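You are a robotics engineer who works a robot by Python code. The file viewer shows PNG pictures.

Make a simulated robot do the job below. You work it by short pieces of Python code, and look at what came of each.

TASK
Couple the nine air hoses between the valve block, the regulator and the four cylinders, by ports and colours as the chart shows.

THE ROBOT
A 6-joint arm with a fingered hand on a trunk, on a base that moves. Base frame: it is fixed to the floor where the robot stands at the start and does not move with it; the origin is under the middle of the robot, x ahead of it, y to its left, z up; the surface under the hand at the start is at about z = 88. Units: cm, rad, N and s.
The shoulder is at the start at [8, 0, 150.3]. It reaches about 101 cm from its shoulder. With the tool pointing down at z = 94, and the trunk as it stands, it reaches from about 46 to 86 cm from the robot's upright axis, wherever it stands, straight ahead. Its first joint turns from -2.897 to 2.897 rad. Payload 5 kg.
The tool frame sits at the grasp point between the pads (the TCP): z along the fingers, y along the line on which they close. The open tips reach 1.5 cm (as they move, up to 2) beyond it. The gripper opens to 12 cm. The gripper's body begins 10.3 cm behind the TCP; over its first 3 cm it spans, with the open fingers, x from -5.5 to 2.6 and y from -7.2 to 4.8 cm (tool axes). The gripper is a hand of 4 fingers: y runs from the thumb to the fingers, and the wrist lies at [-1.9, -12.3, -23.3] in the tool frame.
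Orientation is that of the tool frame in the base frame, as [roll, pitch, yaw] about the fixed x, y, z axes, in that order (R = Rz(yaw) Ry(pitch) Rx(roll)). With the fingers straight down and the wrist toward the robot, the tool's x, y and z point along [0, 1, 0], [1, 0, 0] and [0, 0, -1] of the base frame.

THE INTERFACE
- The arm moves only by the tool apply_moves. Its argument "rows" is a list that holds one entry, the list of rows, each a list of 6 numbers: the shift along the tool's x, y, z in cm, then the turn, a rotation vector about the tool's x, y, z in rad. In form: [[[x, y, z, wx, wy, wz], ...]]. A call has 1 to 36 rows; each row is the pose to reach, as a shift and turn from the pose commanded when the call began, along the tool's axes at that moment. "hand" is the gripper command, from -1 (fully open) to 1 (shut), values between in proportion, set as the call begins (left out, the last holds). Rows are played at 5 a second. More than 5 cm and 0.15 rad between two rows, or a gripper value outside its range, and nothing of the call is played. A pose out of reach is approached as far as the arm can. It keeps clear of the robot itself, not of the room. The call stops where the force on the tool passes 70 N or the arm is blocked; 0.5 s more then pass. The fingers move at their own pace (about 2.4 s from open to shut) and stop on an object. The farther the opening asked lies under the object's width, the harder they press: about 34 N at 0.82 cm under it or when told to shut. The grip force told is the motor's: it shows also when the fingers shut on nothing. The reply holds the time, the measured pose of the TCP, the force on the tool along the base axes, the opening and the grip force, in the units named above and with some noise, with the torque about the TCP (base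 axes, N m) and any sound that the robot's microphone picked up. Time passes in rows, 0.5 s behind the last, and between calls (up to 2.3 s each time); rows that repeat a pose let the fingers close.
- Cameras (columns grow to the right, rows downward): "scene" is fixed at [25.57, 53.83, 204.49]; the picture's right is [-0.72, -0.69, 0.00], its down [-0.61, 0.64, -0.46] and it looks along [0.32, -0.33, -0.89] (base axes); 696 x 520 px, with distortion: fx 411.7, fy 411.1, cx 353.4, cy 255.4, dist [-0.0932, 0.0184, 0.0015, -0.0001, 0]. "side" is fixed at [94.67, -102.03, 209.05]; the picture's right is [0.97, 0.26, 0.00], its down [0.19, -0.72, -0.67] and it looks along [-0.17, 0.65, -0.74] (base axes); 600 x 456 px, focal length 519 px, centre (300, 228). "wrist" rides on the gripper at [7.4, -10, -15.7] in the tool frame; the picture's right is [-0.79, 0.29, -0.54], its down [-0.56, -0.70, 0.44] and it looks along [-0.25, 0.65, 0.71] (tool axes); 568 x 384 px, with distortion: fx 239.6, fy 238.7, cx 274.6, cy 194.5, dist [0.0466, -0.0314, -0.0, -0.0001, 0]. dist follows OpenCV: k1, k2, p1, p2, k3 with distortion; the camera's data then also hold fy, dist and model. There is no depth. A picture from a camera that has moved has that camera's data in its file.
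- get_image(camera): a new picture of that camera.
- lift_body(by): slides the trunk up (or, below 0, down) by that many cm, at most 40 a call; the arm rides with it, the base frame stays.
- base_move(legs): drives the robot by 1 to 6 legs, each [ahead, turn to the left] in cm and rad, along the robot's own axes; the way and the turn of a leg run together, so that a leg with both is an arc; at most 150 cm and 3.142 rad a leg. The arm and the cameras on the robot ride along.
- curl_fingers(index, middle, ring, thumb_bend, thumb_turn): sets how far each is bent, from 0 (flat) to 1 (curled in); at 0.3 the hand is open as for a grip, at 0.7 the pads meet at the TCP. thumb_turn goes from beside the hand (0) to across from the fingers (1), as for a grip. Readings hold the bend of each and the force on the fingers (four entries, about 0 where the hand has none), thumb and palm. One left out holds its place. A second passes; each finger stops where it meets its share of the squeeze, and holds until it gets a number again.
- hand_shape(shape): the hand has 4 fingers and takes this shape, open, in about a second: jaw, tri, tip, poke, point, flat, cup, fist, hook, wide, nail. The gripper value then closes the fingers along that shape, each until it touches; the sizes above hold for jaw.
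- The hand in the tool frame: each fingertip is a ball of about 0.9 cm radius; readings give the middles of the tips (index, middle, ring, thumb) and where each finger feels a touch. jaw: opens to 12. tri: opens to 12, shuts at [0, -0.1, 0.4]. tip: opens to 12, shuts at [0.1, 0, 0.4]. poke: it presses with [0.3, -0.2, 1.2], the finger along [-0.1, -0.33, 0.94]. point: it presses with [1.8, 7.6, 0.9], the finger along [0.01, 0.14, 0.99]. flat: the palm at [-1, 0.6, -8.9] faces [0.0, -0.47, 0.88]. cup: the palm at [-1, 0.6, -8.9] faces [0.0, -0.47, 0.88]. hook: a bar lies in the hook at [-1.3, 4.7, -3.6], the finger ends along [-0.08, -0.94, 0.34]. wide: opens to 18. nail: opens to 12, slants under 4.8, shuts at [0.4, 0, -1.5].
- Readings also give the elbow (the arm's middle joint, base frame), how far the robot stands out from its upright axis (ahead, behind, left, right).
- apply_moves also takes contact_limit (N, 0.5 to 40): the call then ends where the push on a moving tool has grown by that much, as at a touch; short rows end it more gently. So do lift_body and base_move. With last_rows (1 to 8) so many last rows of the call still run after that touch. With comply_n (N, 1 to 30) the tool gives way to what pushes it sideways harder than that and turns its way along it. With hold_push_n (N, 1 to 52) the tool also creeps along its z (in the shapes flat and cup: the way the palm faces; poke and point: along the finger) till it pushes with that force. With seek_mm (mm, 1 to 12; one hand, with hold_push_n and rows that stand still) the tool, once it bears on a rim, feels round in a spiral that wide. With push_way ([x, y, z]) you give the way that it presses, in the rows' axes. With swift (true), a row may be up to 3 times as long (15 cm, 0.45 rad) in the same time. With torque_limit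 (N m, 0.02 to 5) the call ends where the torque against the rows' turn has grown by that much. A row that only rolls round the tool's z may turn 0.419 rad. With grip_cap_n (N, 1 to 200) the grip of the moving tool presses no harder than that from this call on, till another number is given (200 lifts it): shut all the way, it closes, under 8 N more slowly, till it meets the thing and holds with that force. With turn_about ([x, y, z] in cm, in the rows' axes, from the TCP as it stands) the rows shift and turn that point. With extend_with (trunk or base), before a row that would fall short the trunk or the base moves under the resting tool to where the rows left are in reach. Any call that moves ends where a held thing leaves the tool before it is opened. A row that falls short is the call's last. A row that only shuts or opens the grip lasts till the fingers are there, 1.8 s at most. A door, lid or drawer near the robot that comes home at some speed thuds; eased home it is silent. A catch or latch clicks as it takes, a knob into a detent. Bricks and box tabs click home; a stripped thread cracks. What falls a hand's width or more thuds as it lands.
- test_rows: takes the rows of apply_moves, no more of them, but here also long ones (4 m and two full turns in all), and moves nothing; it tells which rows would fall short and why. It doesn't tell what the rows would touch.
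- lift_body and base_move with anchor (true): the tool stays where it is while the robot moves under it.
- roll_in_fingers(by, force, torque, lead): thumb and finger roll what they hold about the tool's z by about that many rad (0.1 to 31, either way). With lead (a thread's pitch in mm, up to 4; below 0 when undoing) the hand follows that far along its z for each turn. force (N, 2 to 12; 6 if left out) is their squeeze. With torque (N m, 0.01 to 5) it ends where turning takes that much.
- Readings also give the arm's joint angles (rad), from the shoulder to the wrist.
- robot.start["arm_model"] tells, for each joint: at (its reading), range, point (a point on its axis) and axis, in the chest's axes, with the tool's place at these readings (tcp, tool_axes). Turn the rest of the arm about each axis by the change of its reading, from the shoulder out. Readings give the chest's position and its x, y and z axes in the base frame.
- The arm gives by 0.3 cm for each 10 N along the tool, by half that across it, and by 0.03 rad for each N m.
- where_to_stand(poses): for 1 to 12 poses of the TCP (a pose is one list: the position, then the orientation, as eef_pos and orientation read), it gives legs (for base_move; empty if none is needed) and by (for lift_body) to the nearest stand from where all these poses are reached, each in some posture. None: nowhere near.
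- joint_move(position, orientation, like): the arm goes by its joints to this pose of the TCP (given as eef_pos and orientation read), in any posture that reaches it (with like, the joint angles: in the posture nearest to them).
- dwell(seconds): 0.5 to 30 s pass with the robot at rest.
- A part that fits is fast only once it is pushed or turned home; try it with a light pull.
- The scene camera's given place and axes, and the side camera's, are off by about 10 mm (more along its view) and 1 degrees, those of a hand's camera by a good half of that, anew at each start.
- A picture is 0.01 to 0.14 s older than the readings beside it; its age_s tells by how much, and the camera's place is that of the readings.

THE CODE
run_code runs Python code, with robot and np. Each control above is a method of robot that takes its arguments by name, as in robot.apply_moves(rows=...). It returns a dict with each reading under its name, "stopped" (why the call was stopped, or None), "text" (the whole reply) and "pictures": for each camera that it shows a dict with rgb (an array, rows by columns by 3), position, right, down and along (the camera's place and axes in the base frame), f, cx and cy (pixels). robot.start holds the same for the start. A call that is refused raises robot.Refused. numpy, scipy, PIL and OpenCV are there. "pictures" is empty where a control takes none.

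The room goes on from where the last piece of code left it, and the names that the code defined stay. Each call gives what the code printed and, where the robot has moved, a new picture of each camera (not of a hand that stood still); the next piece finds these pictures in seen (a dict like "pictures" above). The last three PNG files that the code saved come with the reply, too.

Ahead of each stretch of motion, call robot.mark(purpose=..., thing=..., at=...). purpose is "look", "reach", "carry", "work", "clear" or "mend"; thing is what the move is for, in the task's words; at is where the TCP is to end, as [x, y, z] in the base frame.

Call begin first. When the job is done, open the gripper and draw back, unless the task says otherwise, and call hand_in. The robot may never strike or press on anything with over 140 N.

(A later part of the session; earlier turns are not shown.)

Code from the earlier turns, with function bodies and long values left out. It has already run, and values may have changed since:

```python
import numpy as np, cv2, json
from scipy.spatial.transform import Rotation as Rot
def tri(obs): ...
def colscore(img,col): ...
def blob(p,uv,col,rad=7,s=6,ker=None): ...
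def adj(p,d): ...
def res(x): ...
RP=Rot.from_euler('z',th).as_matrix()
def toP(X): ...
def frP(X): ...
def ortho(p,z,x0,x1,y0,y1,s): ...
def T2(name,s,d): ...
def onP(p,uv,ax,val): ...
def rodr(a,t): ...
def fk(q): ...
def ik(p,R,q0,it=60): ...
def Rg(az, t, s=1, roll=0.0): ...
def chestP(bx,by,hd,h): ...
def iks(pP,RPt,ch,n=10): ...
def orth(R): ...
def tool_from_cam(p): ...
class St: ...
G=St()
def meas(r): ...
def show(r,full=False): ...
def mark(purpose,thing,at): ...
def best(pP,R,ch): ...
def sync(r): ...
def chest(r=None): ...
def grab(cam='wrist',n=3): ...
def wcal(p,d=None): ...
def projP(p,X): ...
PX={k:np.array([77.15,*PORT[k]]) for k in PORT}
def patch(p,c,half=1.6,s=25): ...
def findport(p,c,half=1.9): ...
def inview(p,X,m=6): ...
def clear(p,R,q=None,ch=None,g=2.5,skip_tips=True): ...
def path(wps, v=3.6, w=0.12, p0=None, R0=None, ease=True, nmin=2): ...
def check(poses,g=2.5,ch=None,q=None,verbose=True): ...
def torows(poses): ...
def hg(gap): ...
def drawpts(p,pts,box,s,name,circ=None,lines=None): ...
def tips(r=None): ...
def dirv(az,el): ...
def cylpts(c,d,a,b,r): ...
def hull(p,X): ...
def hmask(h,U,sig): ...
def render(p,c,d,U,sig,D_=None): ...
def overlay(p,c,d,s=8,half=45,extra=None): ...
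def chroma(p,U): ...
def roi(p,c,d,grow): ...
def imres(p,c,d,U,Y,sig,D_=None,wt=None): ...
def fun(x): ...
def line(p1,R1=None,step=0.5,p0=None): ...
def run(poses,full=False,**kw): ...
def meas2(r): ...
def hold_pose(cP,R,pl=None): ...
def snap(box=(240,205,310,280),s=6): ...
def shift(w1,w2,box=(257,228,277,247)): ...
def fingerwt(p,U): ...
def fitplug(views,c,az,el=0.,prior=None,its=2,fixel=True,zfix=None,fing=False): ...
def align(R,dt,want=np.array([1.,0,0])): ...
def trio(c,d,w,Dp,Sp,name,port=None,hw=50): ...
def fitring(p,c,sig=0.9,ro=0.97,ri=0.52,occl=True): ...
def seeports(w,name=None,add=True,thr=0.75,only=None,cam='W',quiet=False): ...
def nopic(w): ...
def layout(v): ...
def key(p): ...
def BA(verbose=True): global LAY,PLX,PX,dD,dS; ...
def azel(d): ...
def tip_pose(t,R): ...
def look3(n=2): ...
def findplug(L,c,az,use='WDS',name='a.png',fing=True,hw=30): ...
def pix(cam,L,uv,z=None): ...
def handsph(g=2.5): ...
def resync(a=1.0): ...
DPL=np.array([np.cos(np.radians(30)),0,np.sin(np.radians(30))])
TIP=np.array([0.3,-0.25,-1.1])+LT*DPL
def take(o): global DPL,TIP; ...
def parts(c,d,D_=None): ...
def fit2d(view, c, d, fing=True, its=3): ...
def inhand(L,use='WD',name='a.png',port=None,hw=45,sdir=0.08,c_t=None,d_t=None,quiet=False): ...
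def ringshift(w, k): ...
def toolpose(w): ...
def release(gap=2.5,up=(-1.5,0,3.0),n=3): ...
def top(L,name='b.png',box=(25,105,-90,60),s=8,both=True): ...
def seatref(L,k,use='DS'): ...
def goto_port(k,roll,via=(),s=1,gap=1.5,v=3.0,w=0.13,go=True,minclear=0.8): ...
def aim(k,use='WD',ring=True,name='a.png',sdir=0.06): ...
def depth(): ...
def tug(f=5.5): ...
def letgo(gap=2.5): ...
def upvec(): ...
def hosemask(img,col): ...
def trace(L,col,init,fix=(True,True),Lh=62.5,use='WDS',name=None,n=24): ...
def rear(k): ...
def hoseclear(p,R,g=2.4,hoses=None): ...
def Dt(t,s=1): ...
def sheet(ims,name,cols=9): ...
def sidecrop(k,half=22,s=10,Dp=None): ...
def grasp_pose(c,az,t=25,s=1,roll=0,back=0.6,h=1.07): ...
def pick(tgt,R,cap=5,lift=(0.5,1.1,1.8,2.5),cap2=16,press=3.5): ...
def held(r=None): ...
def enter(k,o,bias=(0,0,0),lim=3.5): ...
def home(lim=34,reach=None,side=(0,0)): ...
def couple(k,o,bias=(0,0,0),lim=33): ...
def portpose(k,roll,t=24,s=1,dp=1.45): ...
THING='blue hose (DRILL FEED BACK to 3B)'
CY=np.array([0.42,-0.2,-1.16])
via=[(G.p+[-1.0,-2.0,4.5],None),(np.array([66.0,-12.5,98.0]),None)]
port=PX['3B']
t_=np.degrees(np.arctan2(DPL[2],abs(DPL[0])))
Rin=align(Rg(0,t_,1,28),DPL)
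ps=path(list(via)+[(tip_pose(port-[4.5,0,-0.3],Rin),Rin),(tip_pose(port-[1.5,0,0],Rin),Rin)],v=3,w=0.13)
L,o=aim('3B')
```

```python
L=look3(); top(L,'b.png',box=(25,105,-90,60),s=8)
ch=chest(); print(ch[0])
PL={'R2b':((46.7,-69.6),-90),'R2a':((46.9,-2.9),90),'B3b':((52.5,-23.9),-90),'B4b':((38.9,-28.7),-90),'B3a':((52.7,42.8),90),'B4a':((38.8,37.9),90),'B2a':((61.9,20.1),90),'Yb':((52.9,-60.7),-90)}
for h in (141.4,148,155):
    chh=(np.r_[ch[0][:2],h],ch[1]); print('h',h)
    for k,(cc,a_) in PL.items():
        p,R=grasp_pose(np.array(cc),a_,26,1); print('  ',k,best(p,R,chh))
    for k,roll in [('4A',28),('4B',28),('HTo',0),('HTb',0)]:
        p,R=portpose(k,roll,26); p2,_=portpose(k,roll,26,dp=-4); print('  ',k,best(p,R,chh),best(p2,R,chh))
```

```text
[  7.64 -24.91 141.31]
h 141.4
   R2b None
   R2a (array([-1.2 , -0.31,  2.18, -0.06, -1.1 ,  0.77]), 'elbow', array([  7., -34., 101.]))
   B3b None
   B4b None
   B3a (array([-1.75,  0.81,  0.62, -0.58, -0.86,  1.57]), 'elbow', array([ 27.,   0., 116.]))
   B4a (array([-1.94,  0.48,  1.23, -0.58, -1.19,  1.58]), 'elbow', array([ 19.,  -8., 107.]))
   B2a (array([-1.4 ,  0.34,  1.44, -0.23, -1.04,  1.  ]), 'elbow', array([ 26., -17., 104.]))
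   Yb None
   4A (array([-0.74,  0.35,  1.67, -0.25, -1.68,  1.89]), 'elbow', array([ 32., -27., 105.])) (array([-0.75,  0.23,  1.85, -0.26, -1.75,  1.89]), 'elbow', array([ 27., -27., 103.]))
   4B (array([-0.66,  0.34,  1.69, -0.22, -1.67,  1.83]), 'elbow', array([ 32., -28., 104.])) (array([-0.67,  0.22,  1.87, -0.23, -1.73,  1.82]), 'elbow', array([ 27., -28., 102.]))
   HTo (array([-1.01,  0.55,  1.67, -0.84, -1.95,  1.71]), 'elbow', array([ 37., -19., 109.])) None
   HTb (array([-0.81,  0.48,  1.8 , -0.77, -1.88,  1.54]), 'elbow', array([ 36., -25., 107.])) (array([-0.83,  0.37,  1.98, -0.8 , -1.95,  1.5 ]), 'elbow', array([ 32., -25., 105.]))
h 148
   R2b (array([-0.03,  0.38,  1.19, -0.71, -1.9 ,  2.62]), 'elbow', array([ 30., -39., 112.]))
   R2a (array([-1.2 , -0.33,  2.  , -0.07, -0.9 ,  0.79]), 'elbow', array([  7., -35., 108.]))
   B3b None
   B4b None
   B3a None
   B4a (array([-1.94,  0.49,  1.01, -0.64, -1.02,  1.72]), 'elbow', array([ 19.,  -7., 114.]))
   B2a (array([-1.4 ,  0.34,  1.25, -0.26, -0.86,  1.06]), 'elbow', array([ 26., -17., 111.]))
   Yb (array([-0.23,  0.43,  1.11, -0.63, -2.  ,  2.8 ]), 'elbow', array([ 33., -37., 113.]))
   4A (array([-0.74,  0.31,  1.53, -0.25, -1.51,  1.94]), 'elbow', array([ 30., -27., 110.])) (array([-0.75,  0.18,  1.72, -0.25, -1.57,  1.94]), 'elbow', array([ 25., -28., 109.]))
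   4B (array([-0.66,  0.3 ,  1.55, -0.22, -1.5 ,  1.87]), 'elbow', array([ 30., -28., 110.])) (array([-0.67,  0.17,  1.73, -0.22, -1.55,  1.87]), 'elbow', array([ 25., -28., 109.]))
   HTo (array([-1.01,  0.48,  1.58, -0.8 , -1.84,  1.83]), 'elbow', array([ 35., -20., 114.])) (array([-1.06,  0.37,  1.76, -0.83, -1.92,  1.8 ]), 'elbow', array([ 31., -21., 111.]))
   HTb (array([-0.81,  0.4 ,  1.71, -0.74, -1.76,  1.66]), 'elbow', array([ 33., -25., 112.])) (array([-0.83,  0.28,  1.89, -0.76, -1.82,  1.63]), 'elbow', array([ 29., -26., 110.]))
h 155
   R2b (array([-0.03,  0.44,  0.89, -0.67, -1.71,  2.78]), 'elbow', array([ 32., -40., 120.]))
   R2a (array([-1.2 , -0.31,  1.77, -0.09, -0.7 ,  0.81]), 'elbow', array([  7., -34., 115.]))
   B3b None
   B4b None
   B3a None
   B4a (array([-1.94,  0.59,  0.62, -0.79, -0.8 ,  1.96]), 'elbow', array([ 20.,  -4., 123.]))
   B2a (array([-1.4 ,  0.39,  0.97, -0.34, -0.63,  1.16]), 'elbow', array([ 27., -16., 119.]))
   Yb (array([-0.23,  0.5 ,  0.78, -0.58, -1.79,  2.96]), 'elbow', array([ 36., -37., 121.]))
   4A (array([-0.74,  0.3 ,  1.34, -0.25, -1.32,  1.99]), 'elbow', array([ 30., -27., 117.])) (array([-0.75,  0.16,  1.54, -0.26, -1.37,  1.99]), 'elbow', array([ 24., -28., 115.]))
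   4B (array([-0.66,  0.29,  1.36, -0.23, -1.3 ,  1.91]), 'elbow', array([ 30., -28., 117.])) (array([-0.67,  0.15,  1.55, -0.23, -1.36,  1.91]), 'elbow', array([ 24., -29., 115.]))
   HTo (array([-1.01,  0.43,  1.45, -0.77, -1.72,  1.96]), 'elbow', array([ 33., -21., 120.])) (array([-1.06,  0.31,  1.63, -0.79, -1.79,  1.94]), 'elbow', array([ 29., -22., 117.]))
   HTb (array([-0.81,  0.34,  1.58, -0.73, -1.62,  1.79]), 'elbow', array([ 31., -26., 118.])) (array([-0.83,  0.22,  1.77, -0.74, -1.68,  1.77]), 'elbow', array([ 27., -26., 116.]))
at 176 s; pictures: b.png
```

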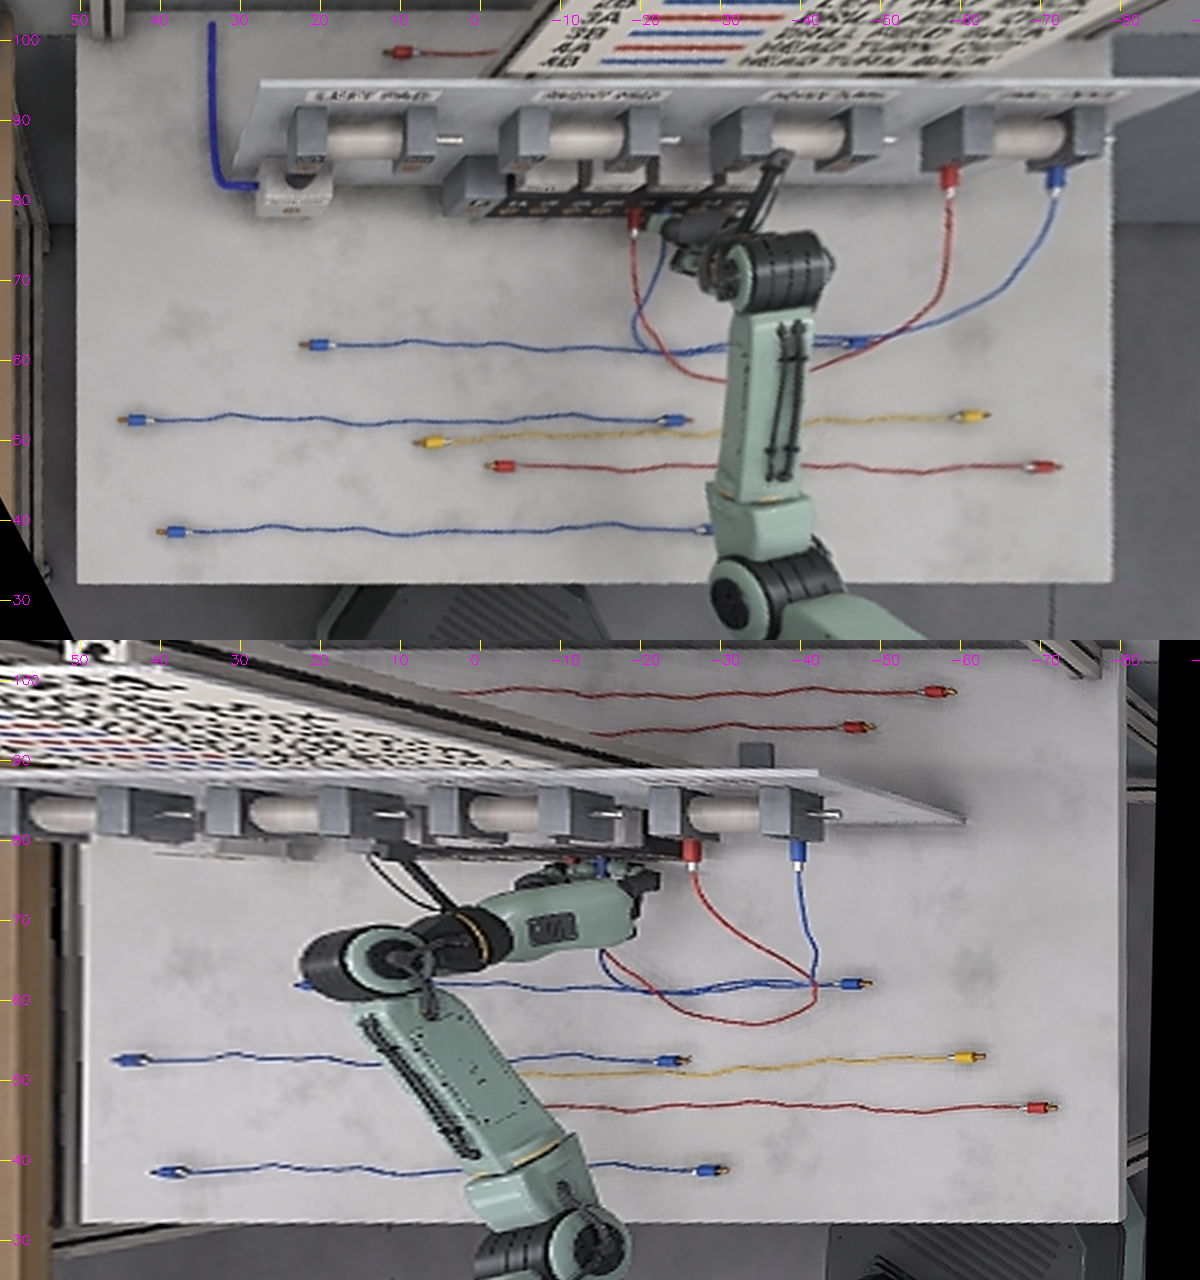

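```python
c,az=findplug(L,(46.9,-2.9),90,'S')
tgt,Rk=grasp_pose(c,az,t=26,s=1,back=0.7)
def retreat(d1=2.2,d2=5):
    u=upvec(); p0=G.p.copy(); return [(p0+u*d1*0.75+[-0.7*d1*0.6,0,0],G.R),(p0+u*d2*0.7+[-d2*0.8,0,1.0],None)]
print(upvec(),retreat())
wp=retreat()+[(np.array([60,-13,100.]),None),(tgt+[1.5,-1,7],Rk),(tgt+[0,0,2.2],Rk)]
ps=path(wp,v=4.0,w=0.13); e,wst,qs=check(ps,2.5)
print(robot.test_rows(rows=[torows(ps+[(tgt,Rk)])])['text'])
print(robot.where_to_stand(poses=[list(frP(tgt))+list(Rot.from_matrix(RP@Rk).as_euler('xyz'))]))
```

```text
S [46.74 -2.83] 90.9 | all [46.74 -2.83] 90.9
[-0.   -0.47  0.89] [(array([ 74.83, -20.42,  93.8 ]), array([[ 0.88, -0.03,  0.47],
       [-0.24, -0.88,  0.4 ],
       [ 0.4 , -0.46, -0.79]])), (array([ 71.76, -21.29,  96.44]), None)]
rows 17 ikerr 0.0 clear (1.3, 'tIP', 'valve', 0) maxdq 0.14 qmin [-1.19 -0.3   1.63 -0.3  -1.75  0.69] qmax [-0.79  0.38  2.37 -0.01 -1.17  2.02]
every row is in reach
fingertips at the last pose, as now bent (base frame): [[46.8, 10.7, 89.1], [46.8, 6.6, 93.4], [47.2, 4.3, 93.2], [44.5, 9.4, 89.2]]
{'stopped': None, 'text': 'legs: []\nby: 0.0', 'legs': [], 'by': 0.0, 'pictures': {}}
at 176 s; pictures: scene, wrist, side, a.png
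```

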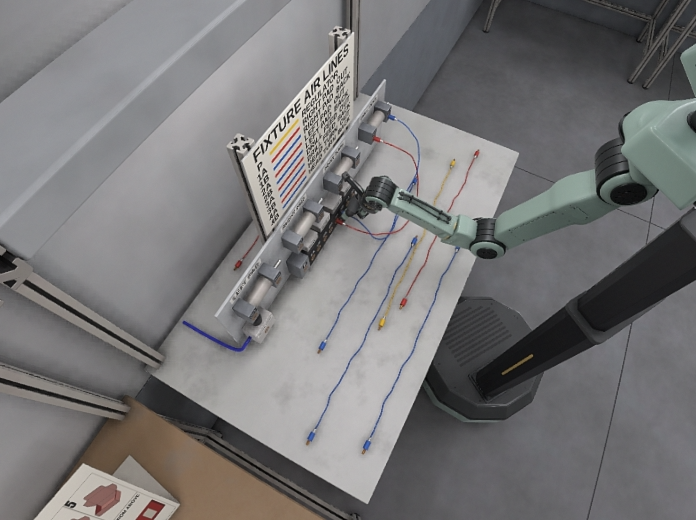

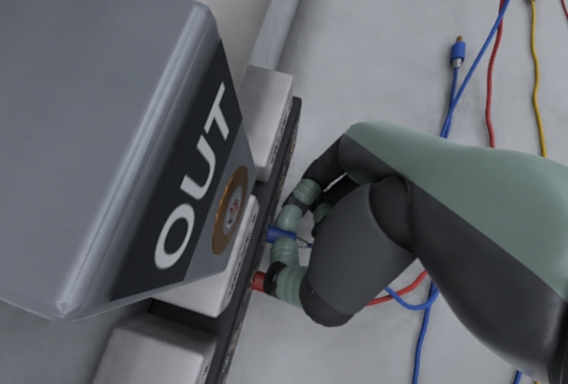

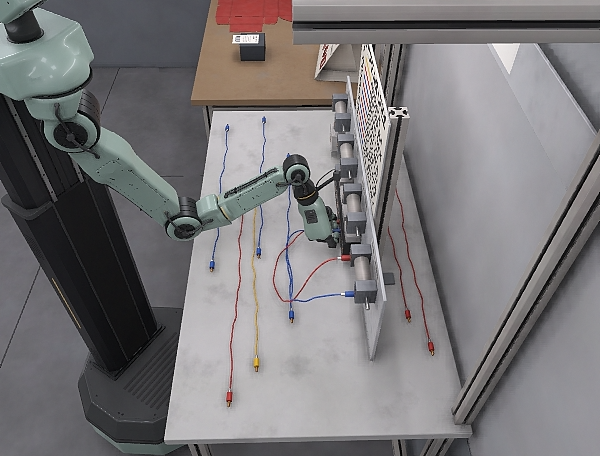

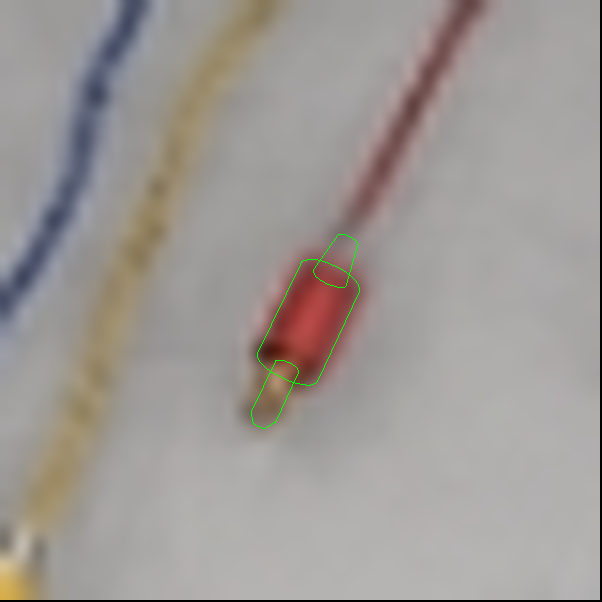

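```python
def letgo(gap=2.4):
    F=toP(G.last['wrist_force'])[0]
    mark('clear',THING,G.p+[-4,0,4])
    return run([(G.p+[F/30,0,0],G.R)]*3,hand=hg(gap))
def reach(tgt,Rk,via,ret=True,hover=2.0,gap=2.4,v=4.0,w=0.13,minclear=0.3):
    wp=(retreat() if ret else [])+list(via)+[(tgt+[0,0,hover],Rk)]
    ps=path(wp,v=v,w=w); e,wst,qs=check(ps,gap)
    if e<0.3 and wst[0]>minclear:
        mark('reach',THING,tgt); return run(ps,hand=hg(gap))
    print('NOT MOVED')
r=letgo()
THING='red hose (4A to HEAD TURN OUT)'
r=reach(tgt,Rk,[(np.array([60,-13,100.]),None),(tgt+[1.5,-1,7],Rk)])
L=look3(); c2,az2=findplug(L,c,az,'W')
w_,a=snap((225,170,345,290),5)
sheet([a,sidecrop('3B')],'tmp.png')
```

```text
t 176.9 stop None P [ 75.84 -19.51  92.37] dp [-0.02  0.15  0.03] dR [ 0.  0. -0.] F [-0.3 -1.1  0.6] gap 2.65 gf 0.0 q [-0.824, 0.374, 0.0, 1.632, -0.293, -1.684, 2.016]
   > mean force: [0.42, 0.27, 1.13]
   > joints allow a turn about the tool's z of: [1.222, -4.712]
rows 17 ikerr 0.0 clear (1.2, 'tIP', 'valve', 0) maxdq 0.14 qmin [-1.19 -0.3   1.63 -0.3  -1.74  0.69] qmax [-0.79  0.37  2.37 -0.01 -1.16  2.02]
t 180.7 stop None P [46.85 -3.06 89.62] dp [0.1  0.19 0.04] dR [ 0.01  0.   -0.  ] F [-0.3  0.4 -0.4] gap 2.59 gf 0.0 q [-1.187, -0.298, 0.0, 2.227, -0.038, -1.159, 0.74]
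   > joints allow a turn about the tool's z of: [1.047, -2.269]
W [46.8  -2.96] 90.5 | all [46.8  -2.96] 90.5
at 181 s; pictures: scene, wrist, side, a.png, tmp.png
```

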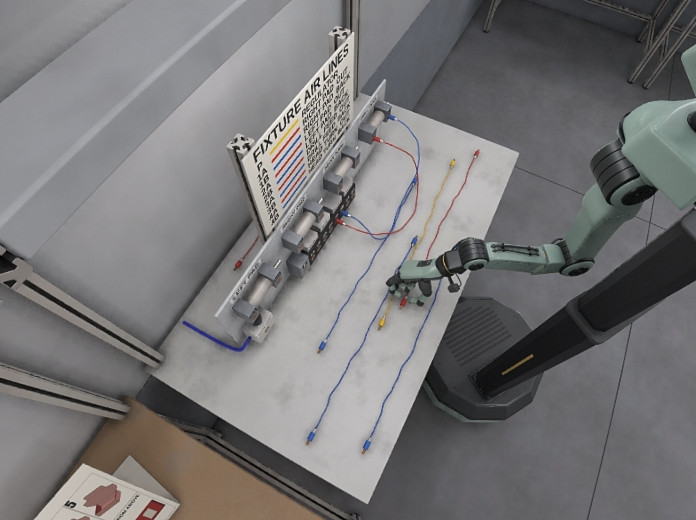

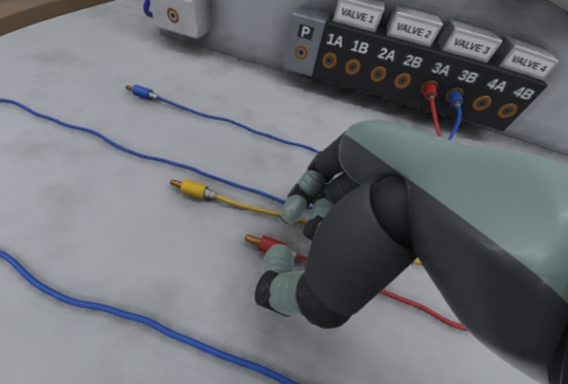

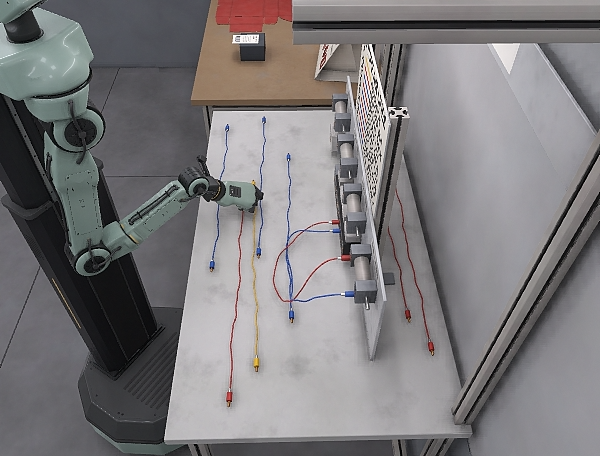

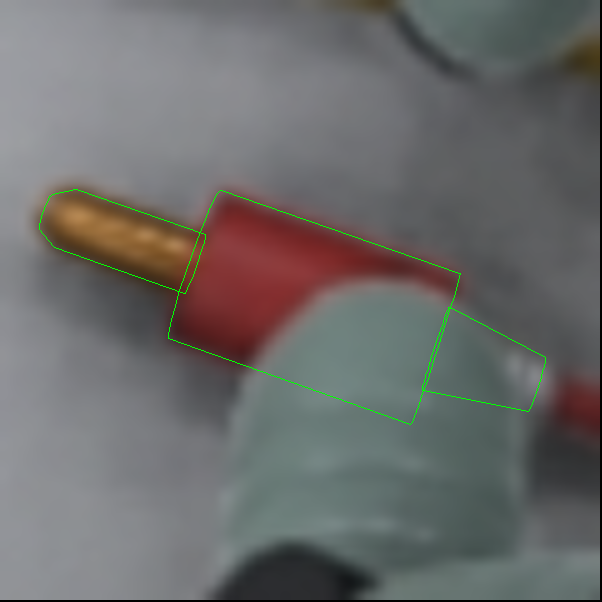

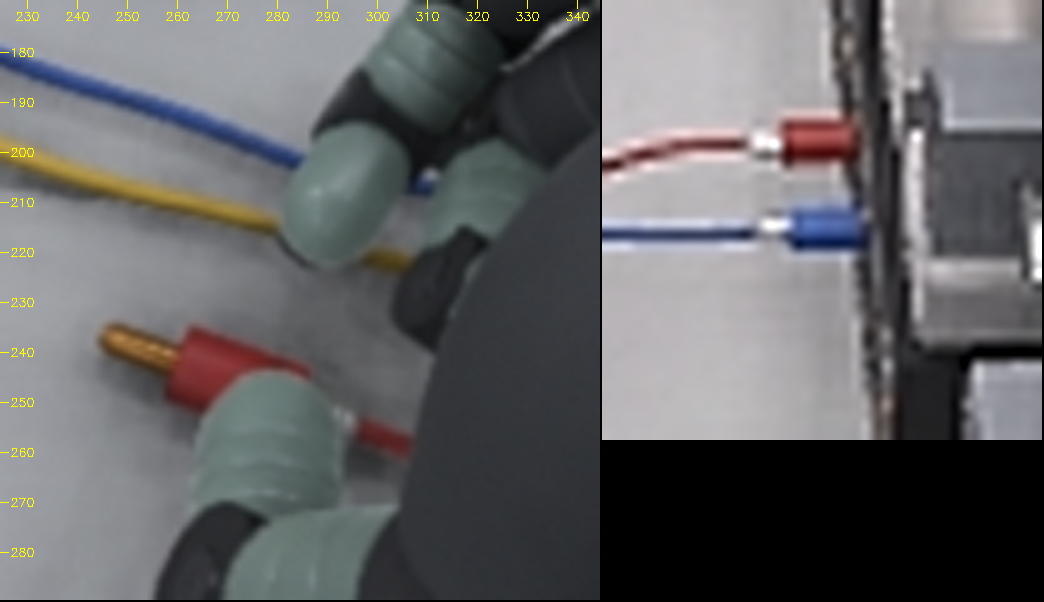

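```python
def dph():
    d=meas(G.last)[0]-G.p; d[2]=0; return d
def grab_plug(c2,az2,t=26,s=1,back=0.55,use='WS'):
    global CY
    CY=np.array([0.42,-0.2,-1.16]) if s==1 else np.array([0.55,-0.22,-1.15])
    tgt,Rk=grasp_pose(c2,az2,t=t,s=s,back=back); tgt=tgt-0.8*dph()
    r=pick(tgt,Rk)
    if r is None: return None,None
    L=look3(); o=inhand(L,use,'a.png',None,c_t=CY+0.5*Dt(t,s),d_t=Dt(t,s)); take(o); return L,o
L,o=grab_plug(c2,az2)
```

```text
t 181.7 stop None P [46.77 -3.14 87.9 ] dp [0.05 0.24 0.07] dR [ 0.01  0.01 -0.  ] F [-0.6 -0.2  0. ] gap 2.59 gf 0.1 q [-1.19, -0.311, 0.0, 2.187, -0.047, -1.108, 0.754]
   > joints allow a turn about the tool's z of: [1.222, -2.443]
t 183.0 stop None P [46.72 -3.24 87.48] dp [0. 0. 0.] dR [0. 0. 0.] F [-0.3 -0.2  4.9] gap 2.59 gf 0.1 q [-1.189, -0.312, 0.0, 2.176, -0.045, -1.094, 0.754]
   > mean force: [-0.55, -0.26, 2.58]
   > touch: [-, -, -, [-0.27, -2.44, -0.66]]
   > joints allow a turn about the tool's z of: [1.222, -2.443]
   tips [48.91 -3.55 88.93 44.5  -3.81 89.11]
t 184.9 stop None P [46.74 -3.24 87.49] dp [0. 0. 0.] dR [0. 0. 0.] F [-1.4 -0.2  3.8] gap 0.69 gf 5.5 q [-1.189, -0.314, 0.0, 2.176, -0.047, -1.093, 0.754]
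   > mean force: [-0.33, -0.14, 3.38]
   > touch: [[0.43, 0.4, -1.28], -, -, [0.09, -1.04, -1.2]]
   > joints allow a turn about the tool's z of: [1.222, -2.443]
t 186.1 stop None P [46.79 -3.31 89.82] dp [ 0.05 -0.07 -0.17] dR [ 0.01  0.   -0.  ] F [ 0.2 -0.2 -0.2] gap 0.59 gf 7.0 q [-1.189, -0.302, 0.0, 2.238, -0.045, -1.169, 0.75]
   > touch: [[0.37, 0.33, -1.22], -, -, [0.26, -0.95, -1.35]]
   > joints allow a turn about the tool's z of: [1.047, -2.269]
   finger forces [7.0, 0.0, 0.1, 0.0, 6.9, 0.0] tips [0.59, 1.15, -1.46] [0.23, -1.61, -1.69]
WS az,el [94.6 -3.6] tip [46.29 -0.53 90.82] tool c [ 0.8  -0.27 -0.84] res 0.9 
TIP [ 2.91 -0.45  0.37] DPL [ 0.86 -0.07  0.5 ] t 30.0
at 186 s; pictures: scene, wrist, side, a.png
```

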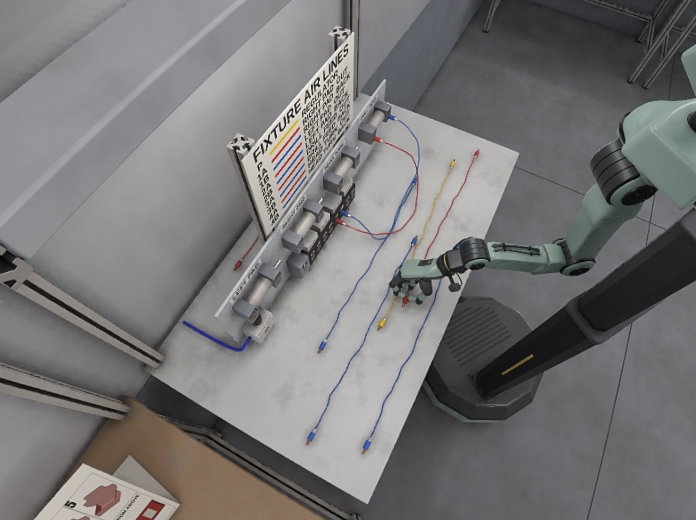

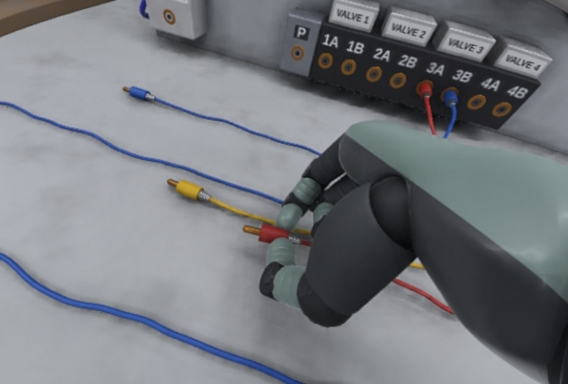

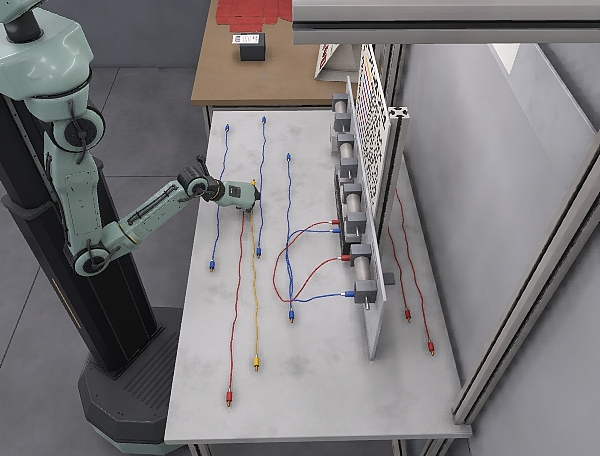

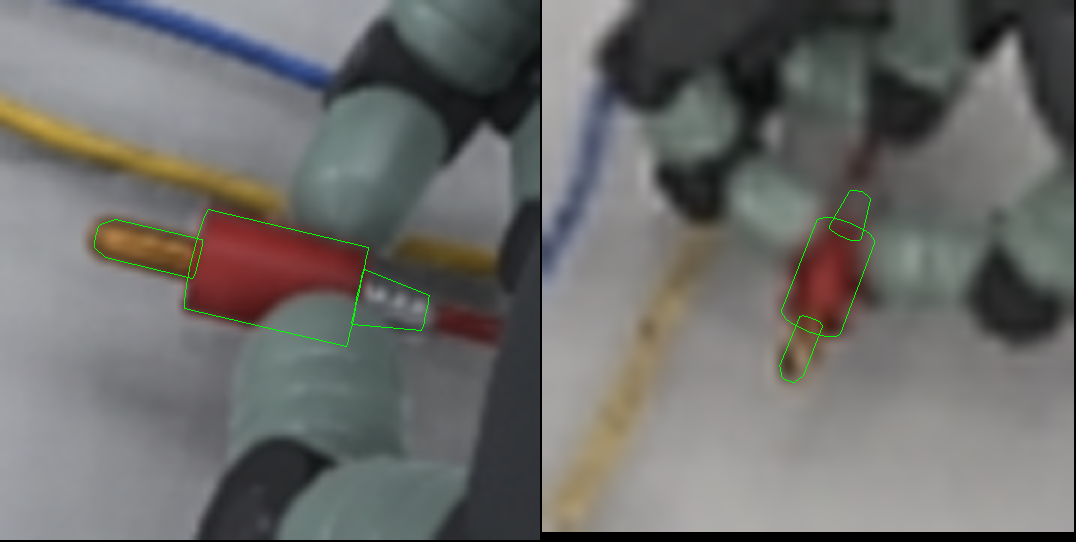

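```python
via=[(G.p+[1.5,-1.5,4.5],None),(np.array([58.0,-15,98.0]),None),(np.array([65.5,-22,96.0]),None)]
r=goto_port('4A',28,via=via,s=1,gap=1.5)
if r: L,o=aim('4A')
```

```text
rows 17 ikerr 0.01 clear (3.4, 'tIP', 'valve', 16) maxdq 0.12 qmin [-1.2  -0.3   1.76 -0.3  -1.76  0.75] qmax [-0.77  0.29  2.37 -0.04 -1.17  2.01]
final clearance (0.5, 'tIP', 'valve')
rows 1 ikerr 0.0 clear (-0.3, 'tIP', 'valve', 0) maxdq 0.13 qmin [-0.77  0.29  1.63 -0.3  -1.72  2.01] qmax [-0.76  0.37  1.76 -0.29 -1.67  2.01]
t 190.0 stop None P [ 72.95 -23.4   92.35] dp [ 0.09  0.2  -0.06] dR [-0. -0.  0.] F [ 0.2 -0.1  0.9] gap 0.54 gf 6.8 q [-0.773, 0.284, 0.0, 1.765, -0.3, -1.714, 2.004]
   > touch: [[0.55, 0.37, -1.26], -, -, [0.27, -0.95, -1.25]]
   > joints allow a turn about the tool's z of: [0.698, -4.538]
ring 4A shift [0.11 0.07 0.02] [38.41  0.88  1.  ]
W az,el [-0.9  0.2] tip [ 75.81 -24.01  93.62] tool c [ 0.97 -0.21 -0.86] res 0.8 ('tip-port', array([-1.29, -0.1 ,  0.09]))
WD az,el [-0.9  0.6] tip [ 75.8  -24.    93.73] tool c [ 1.   -0.26 -0.94] res 0.9 ('tip-port', array([-1.3 , -0.09,  0.2 ]))
at 190 s; pictures: scene, wrist, side, a.png
```

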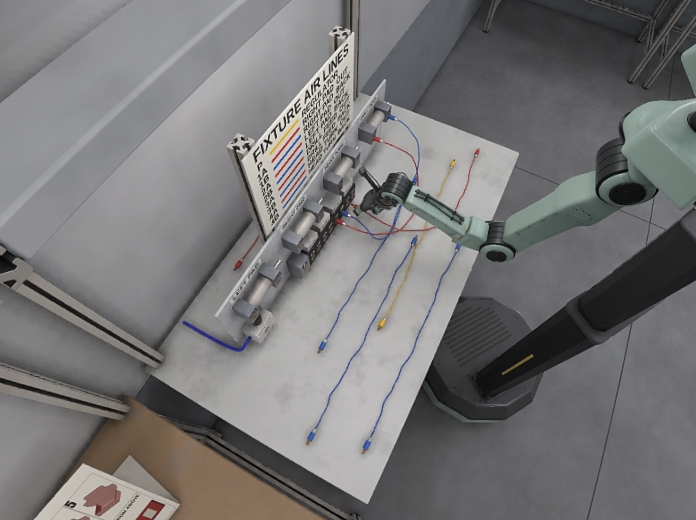

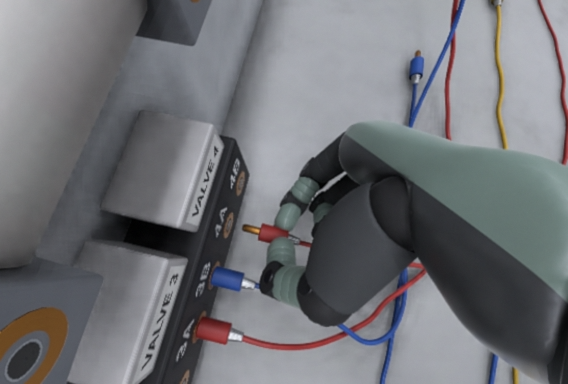

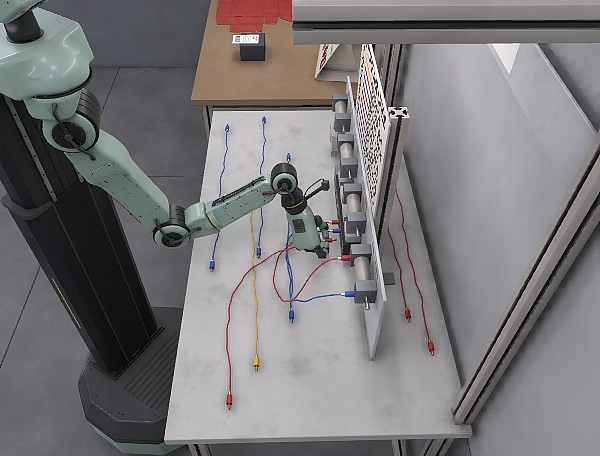

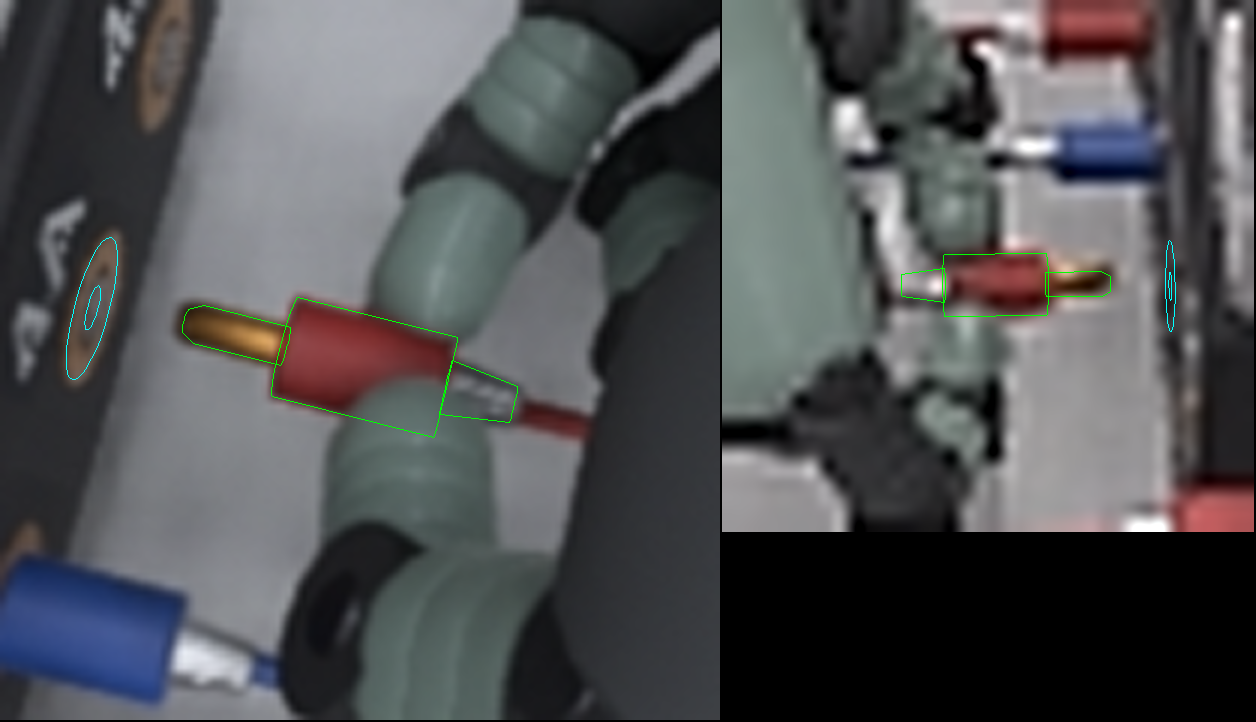

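```python
ok=couple('4A',o,bias=(0,0,0.04))
L=look3(); top(L,'b.png',box=(25,105,-90,60),s=8)
c,az=findplug(L,(52.7,42.8),90,'SD')
```

```text
TIP [ 3.13 -0.41  0.25] DPL [ 0.87 -0.06  0.49] t 29.1
t 192.8 stop stopped in row 11: the force on the tool changed by as much as was asked; the commanded pose now lies on the row's line, as far along as the tool got P [ 74.59 -23.45  92.26] dp [ 0.    0.06 -0.04] dR [-0.01 -0.    0.  ] F [-1.  -1.3 -2. ] gap 0.48 gf 20.1 q [-0.764, 0.325, 0.0, 1.703, -0.295, -1.696, 1.988]
   > touch: [[0.85, 0.42, -0.94], -, -, [0.52, -0.9, -0.95]]
   > joints allow a turn about the tool's z of: [0.873, -4.712]
   > stopped in row 11: the force on the tool changed by as much as was asked; the commanded pose now lies on the row's line, as far along as the tool got
   finger forces [17.4, 0.0, 0.0, 0.0, 15.1, 0.1]
   depth 0.36
   depth 0.36
t 195.8 stop None P [ 76.14 -23.46  92.47] dp [-1.13  0.05  0.17] dR [-0.  0. -0.] F [-28.1   2.8   2.2] gap 0.46 gf 33.6 q [-0.757, 0.372, 0.0, 1.632, -0.293, -1.676, 1.988]
   > touch: [[0.33, 0.49, -0.82], -, -, [0.09, -0.79, -1.07]]
   > joints allow a turn about the tool's z of: [1.222, -4.538]
   > heard: snap
   depth 1.91
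   finger forces [33.4, 0.1, 0.1, 0.0, 36.1, 0.1]
SNAP True
t 196.7 stop None P [ 75.93 -23.55  92.44] dp [ 0.31 -0.04  0.14] dR [-0. -0. -0.] F [3.9 0.5 0.2] gap 0.33 gf 34.0 q [-0.761, 0.354, 0.0, 1.663, -0.293, -1.682, 1.986]
   > touch: [[0.54, 0.47, -0.93], -, -, [0.29, -0.79, -1.12]]
   > joints allow a turn about the tool's z of: [1.222, -4.712]
   depth 1.7
pull 3.9
S [52.51 43.  ] 90.0 | D [52.5  42.94] 88.2 | all [52.51 43.  ] 89.8
at 197 s; pictures: scene, wrist, side, tmp.png, b.png, a.png
```

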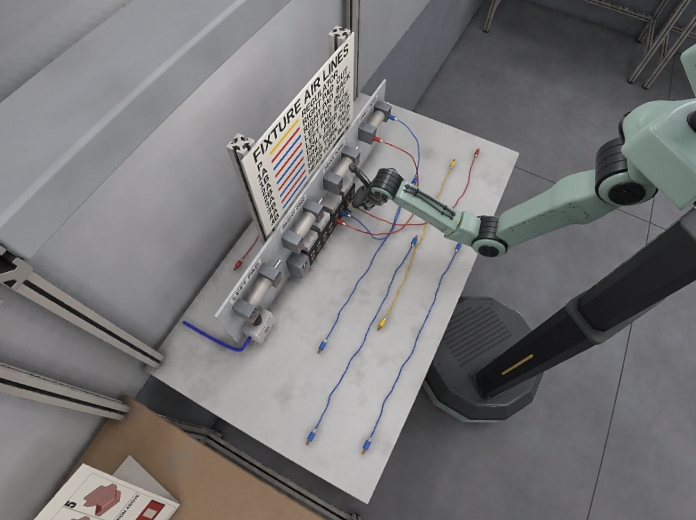

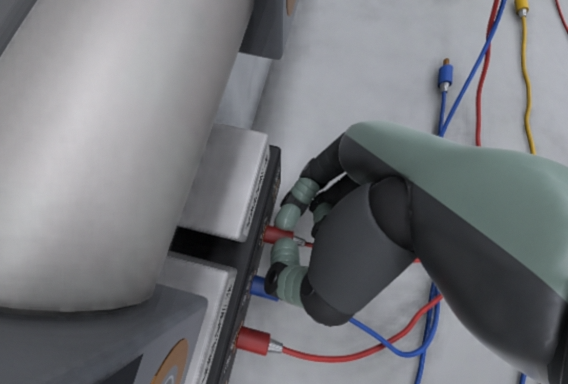

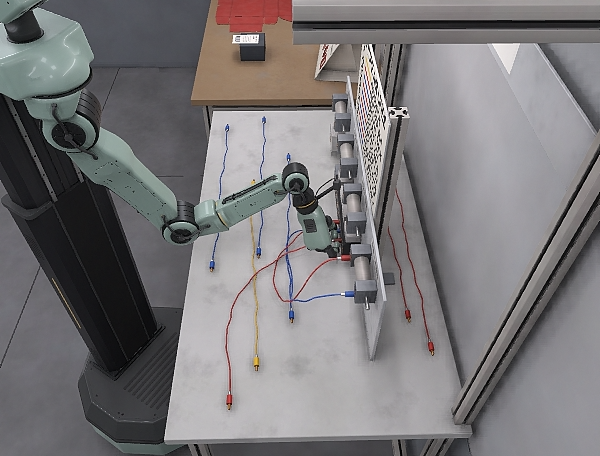

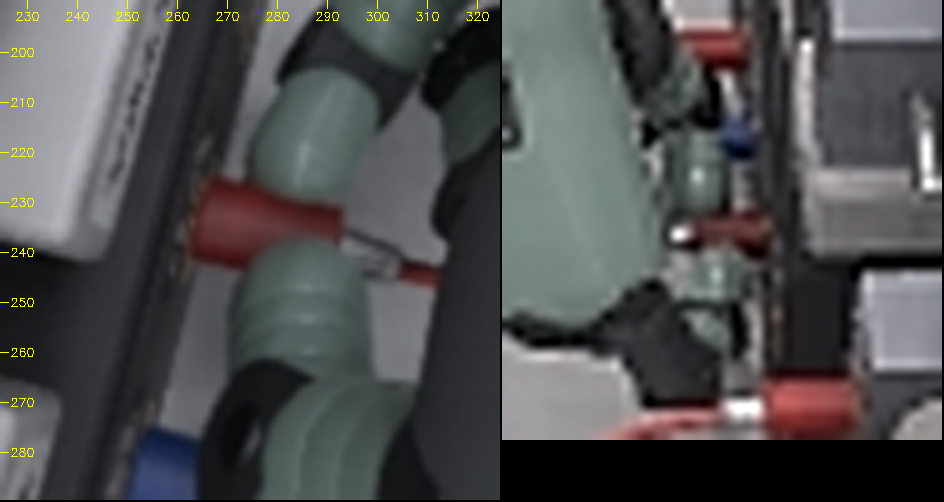

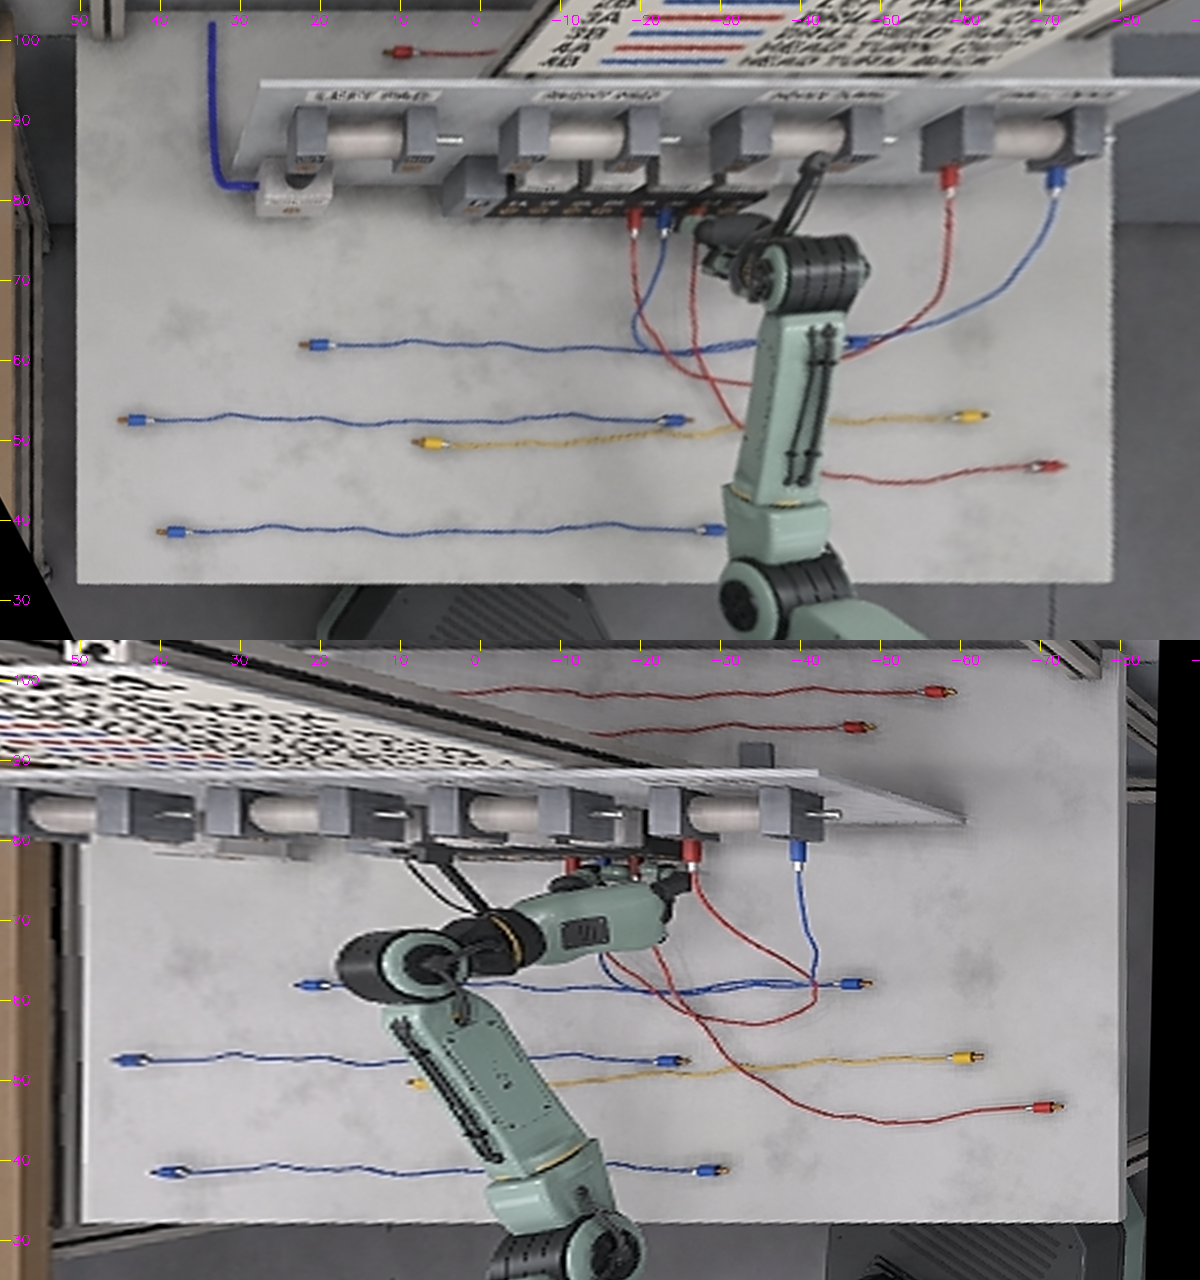

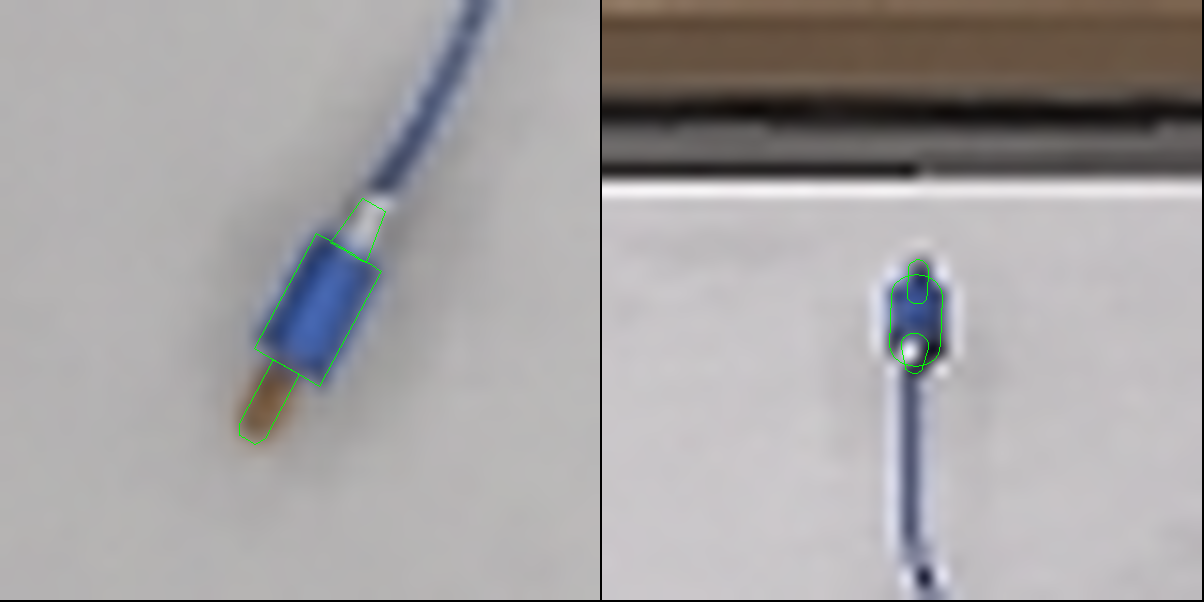

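```python
tgt,Rk=grasp_pose(c,az,t=26,s=1,back=0.6)
via=[(np.array([64,-5,102.]),None),(tgt+[1.5,-8,9],Rk)]
ps=path(retreat()+via+[(tgt+[0,0,2],Rk),(tgt,Rk)],v=4,w=0.13); check(ps)
tr=robot.test_rows(rows=[torows(ps[-36:])])['text']; print(tr)
if 'every row' in tr:
    r=letgo()
    THING='blue hose (4B to HEAD TURN BACK)'
    r=reach(tgt,Rk,via)
    L=look3(); c2,az2=findplug(L,c,az,'W')
    w_,a=snap((225,170,345,290),5)
    sheet([a,sidecrop('4A')],'tmp.png')
```

```text
rows 24 ikerr 0.01 clear (0.3, 'tIP', 'table', 23) maxdq 0.23 qmin [-1.75  0.21  0.61 -0.58 -1.84  1.27] qmax [-0.73  0.82  2.11 -0.27 -0.85  1.99]
every row is in reach
fingertips at the last pose, as now bent (base frame): [[39.2, 56.4, 89.1], [39.1, 52.1, 93.4], [39.5, 49.8, 93.2], [37.0, 55.0, 89.2]]
t 197.8 stop None P [ 75.87 -23.3   92.39] dp [0.12 0.2  0.09] dR [-0. -0.  0.] F [ 0.4 -0.3 -0.3] gap 2.45 gf 0.1 q [-0.761, 0.354, 0.0, 1.662, -0.293, -1.682, 1.988]
   > mean force: [0.26, 0.04, 0.79]
   > joints allow a turn about the tool's z of: [1.222, -4.712]
rows 23 ikerr 0.01 clear (1.1, 'tIP', 'valve', 0) maxdq 0.2 qmin [-1.75  0.21  0.71 -0.55 -1.84  1.26] qmax [-0.73  0.8   2.11 -0.27 -0.92  1.99]
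t 202.9 stop None P [52.5  42.81 89.51] dp [-0.01  0.12 -0.07] dR [-0. -0.  0.] F [-0.2  0.5  0.8] gap 2.45 gf 0.0 q [-1.752, 0.803, 0.0, 0.698, -0.553, -0.916, 1.525]
   > joints allow a turn about the tool's z of: [0.175, -0.873]
W [52.35 42.95] 90.2 | all [52.35 42.95] 90.2
at 203 s; pictures: scene, wrist, side, a.png, tmp.png
```

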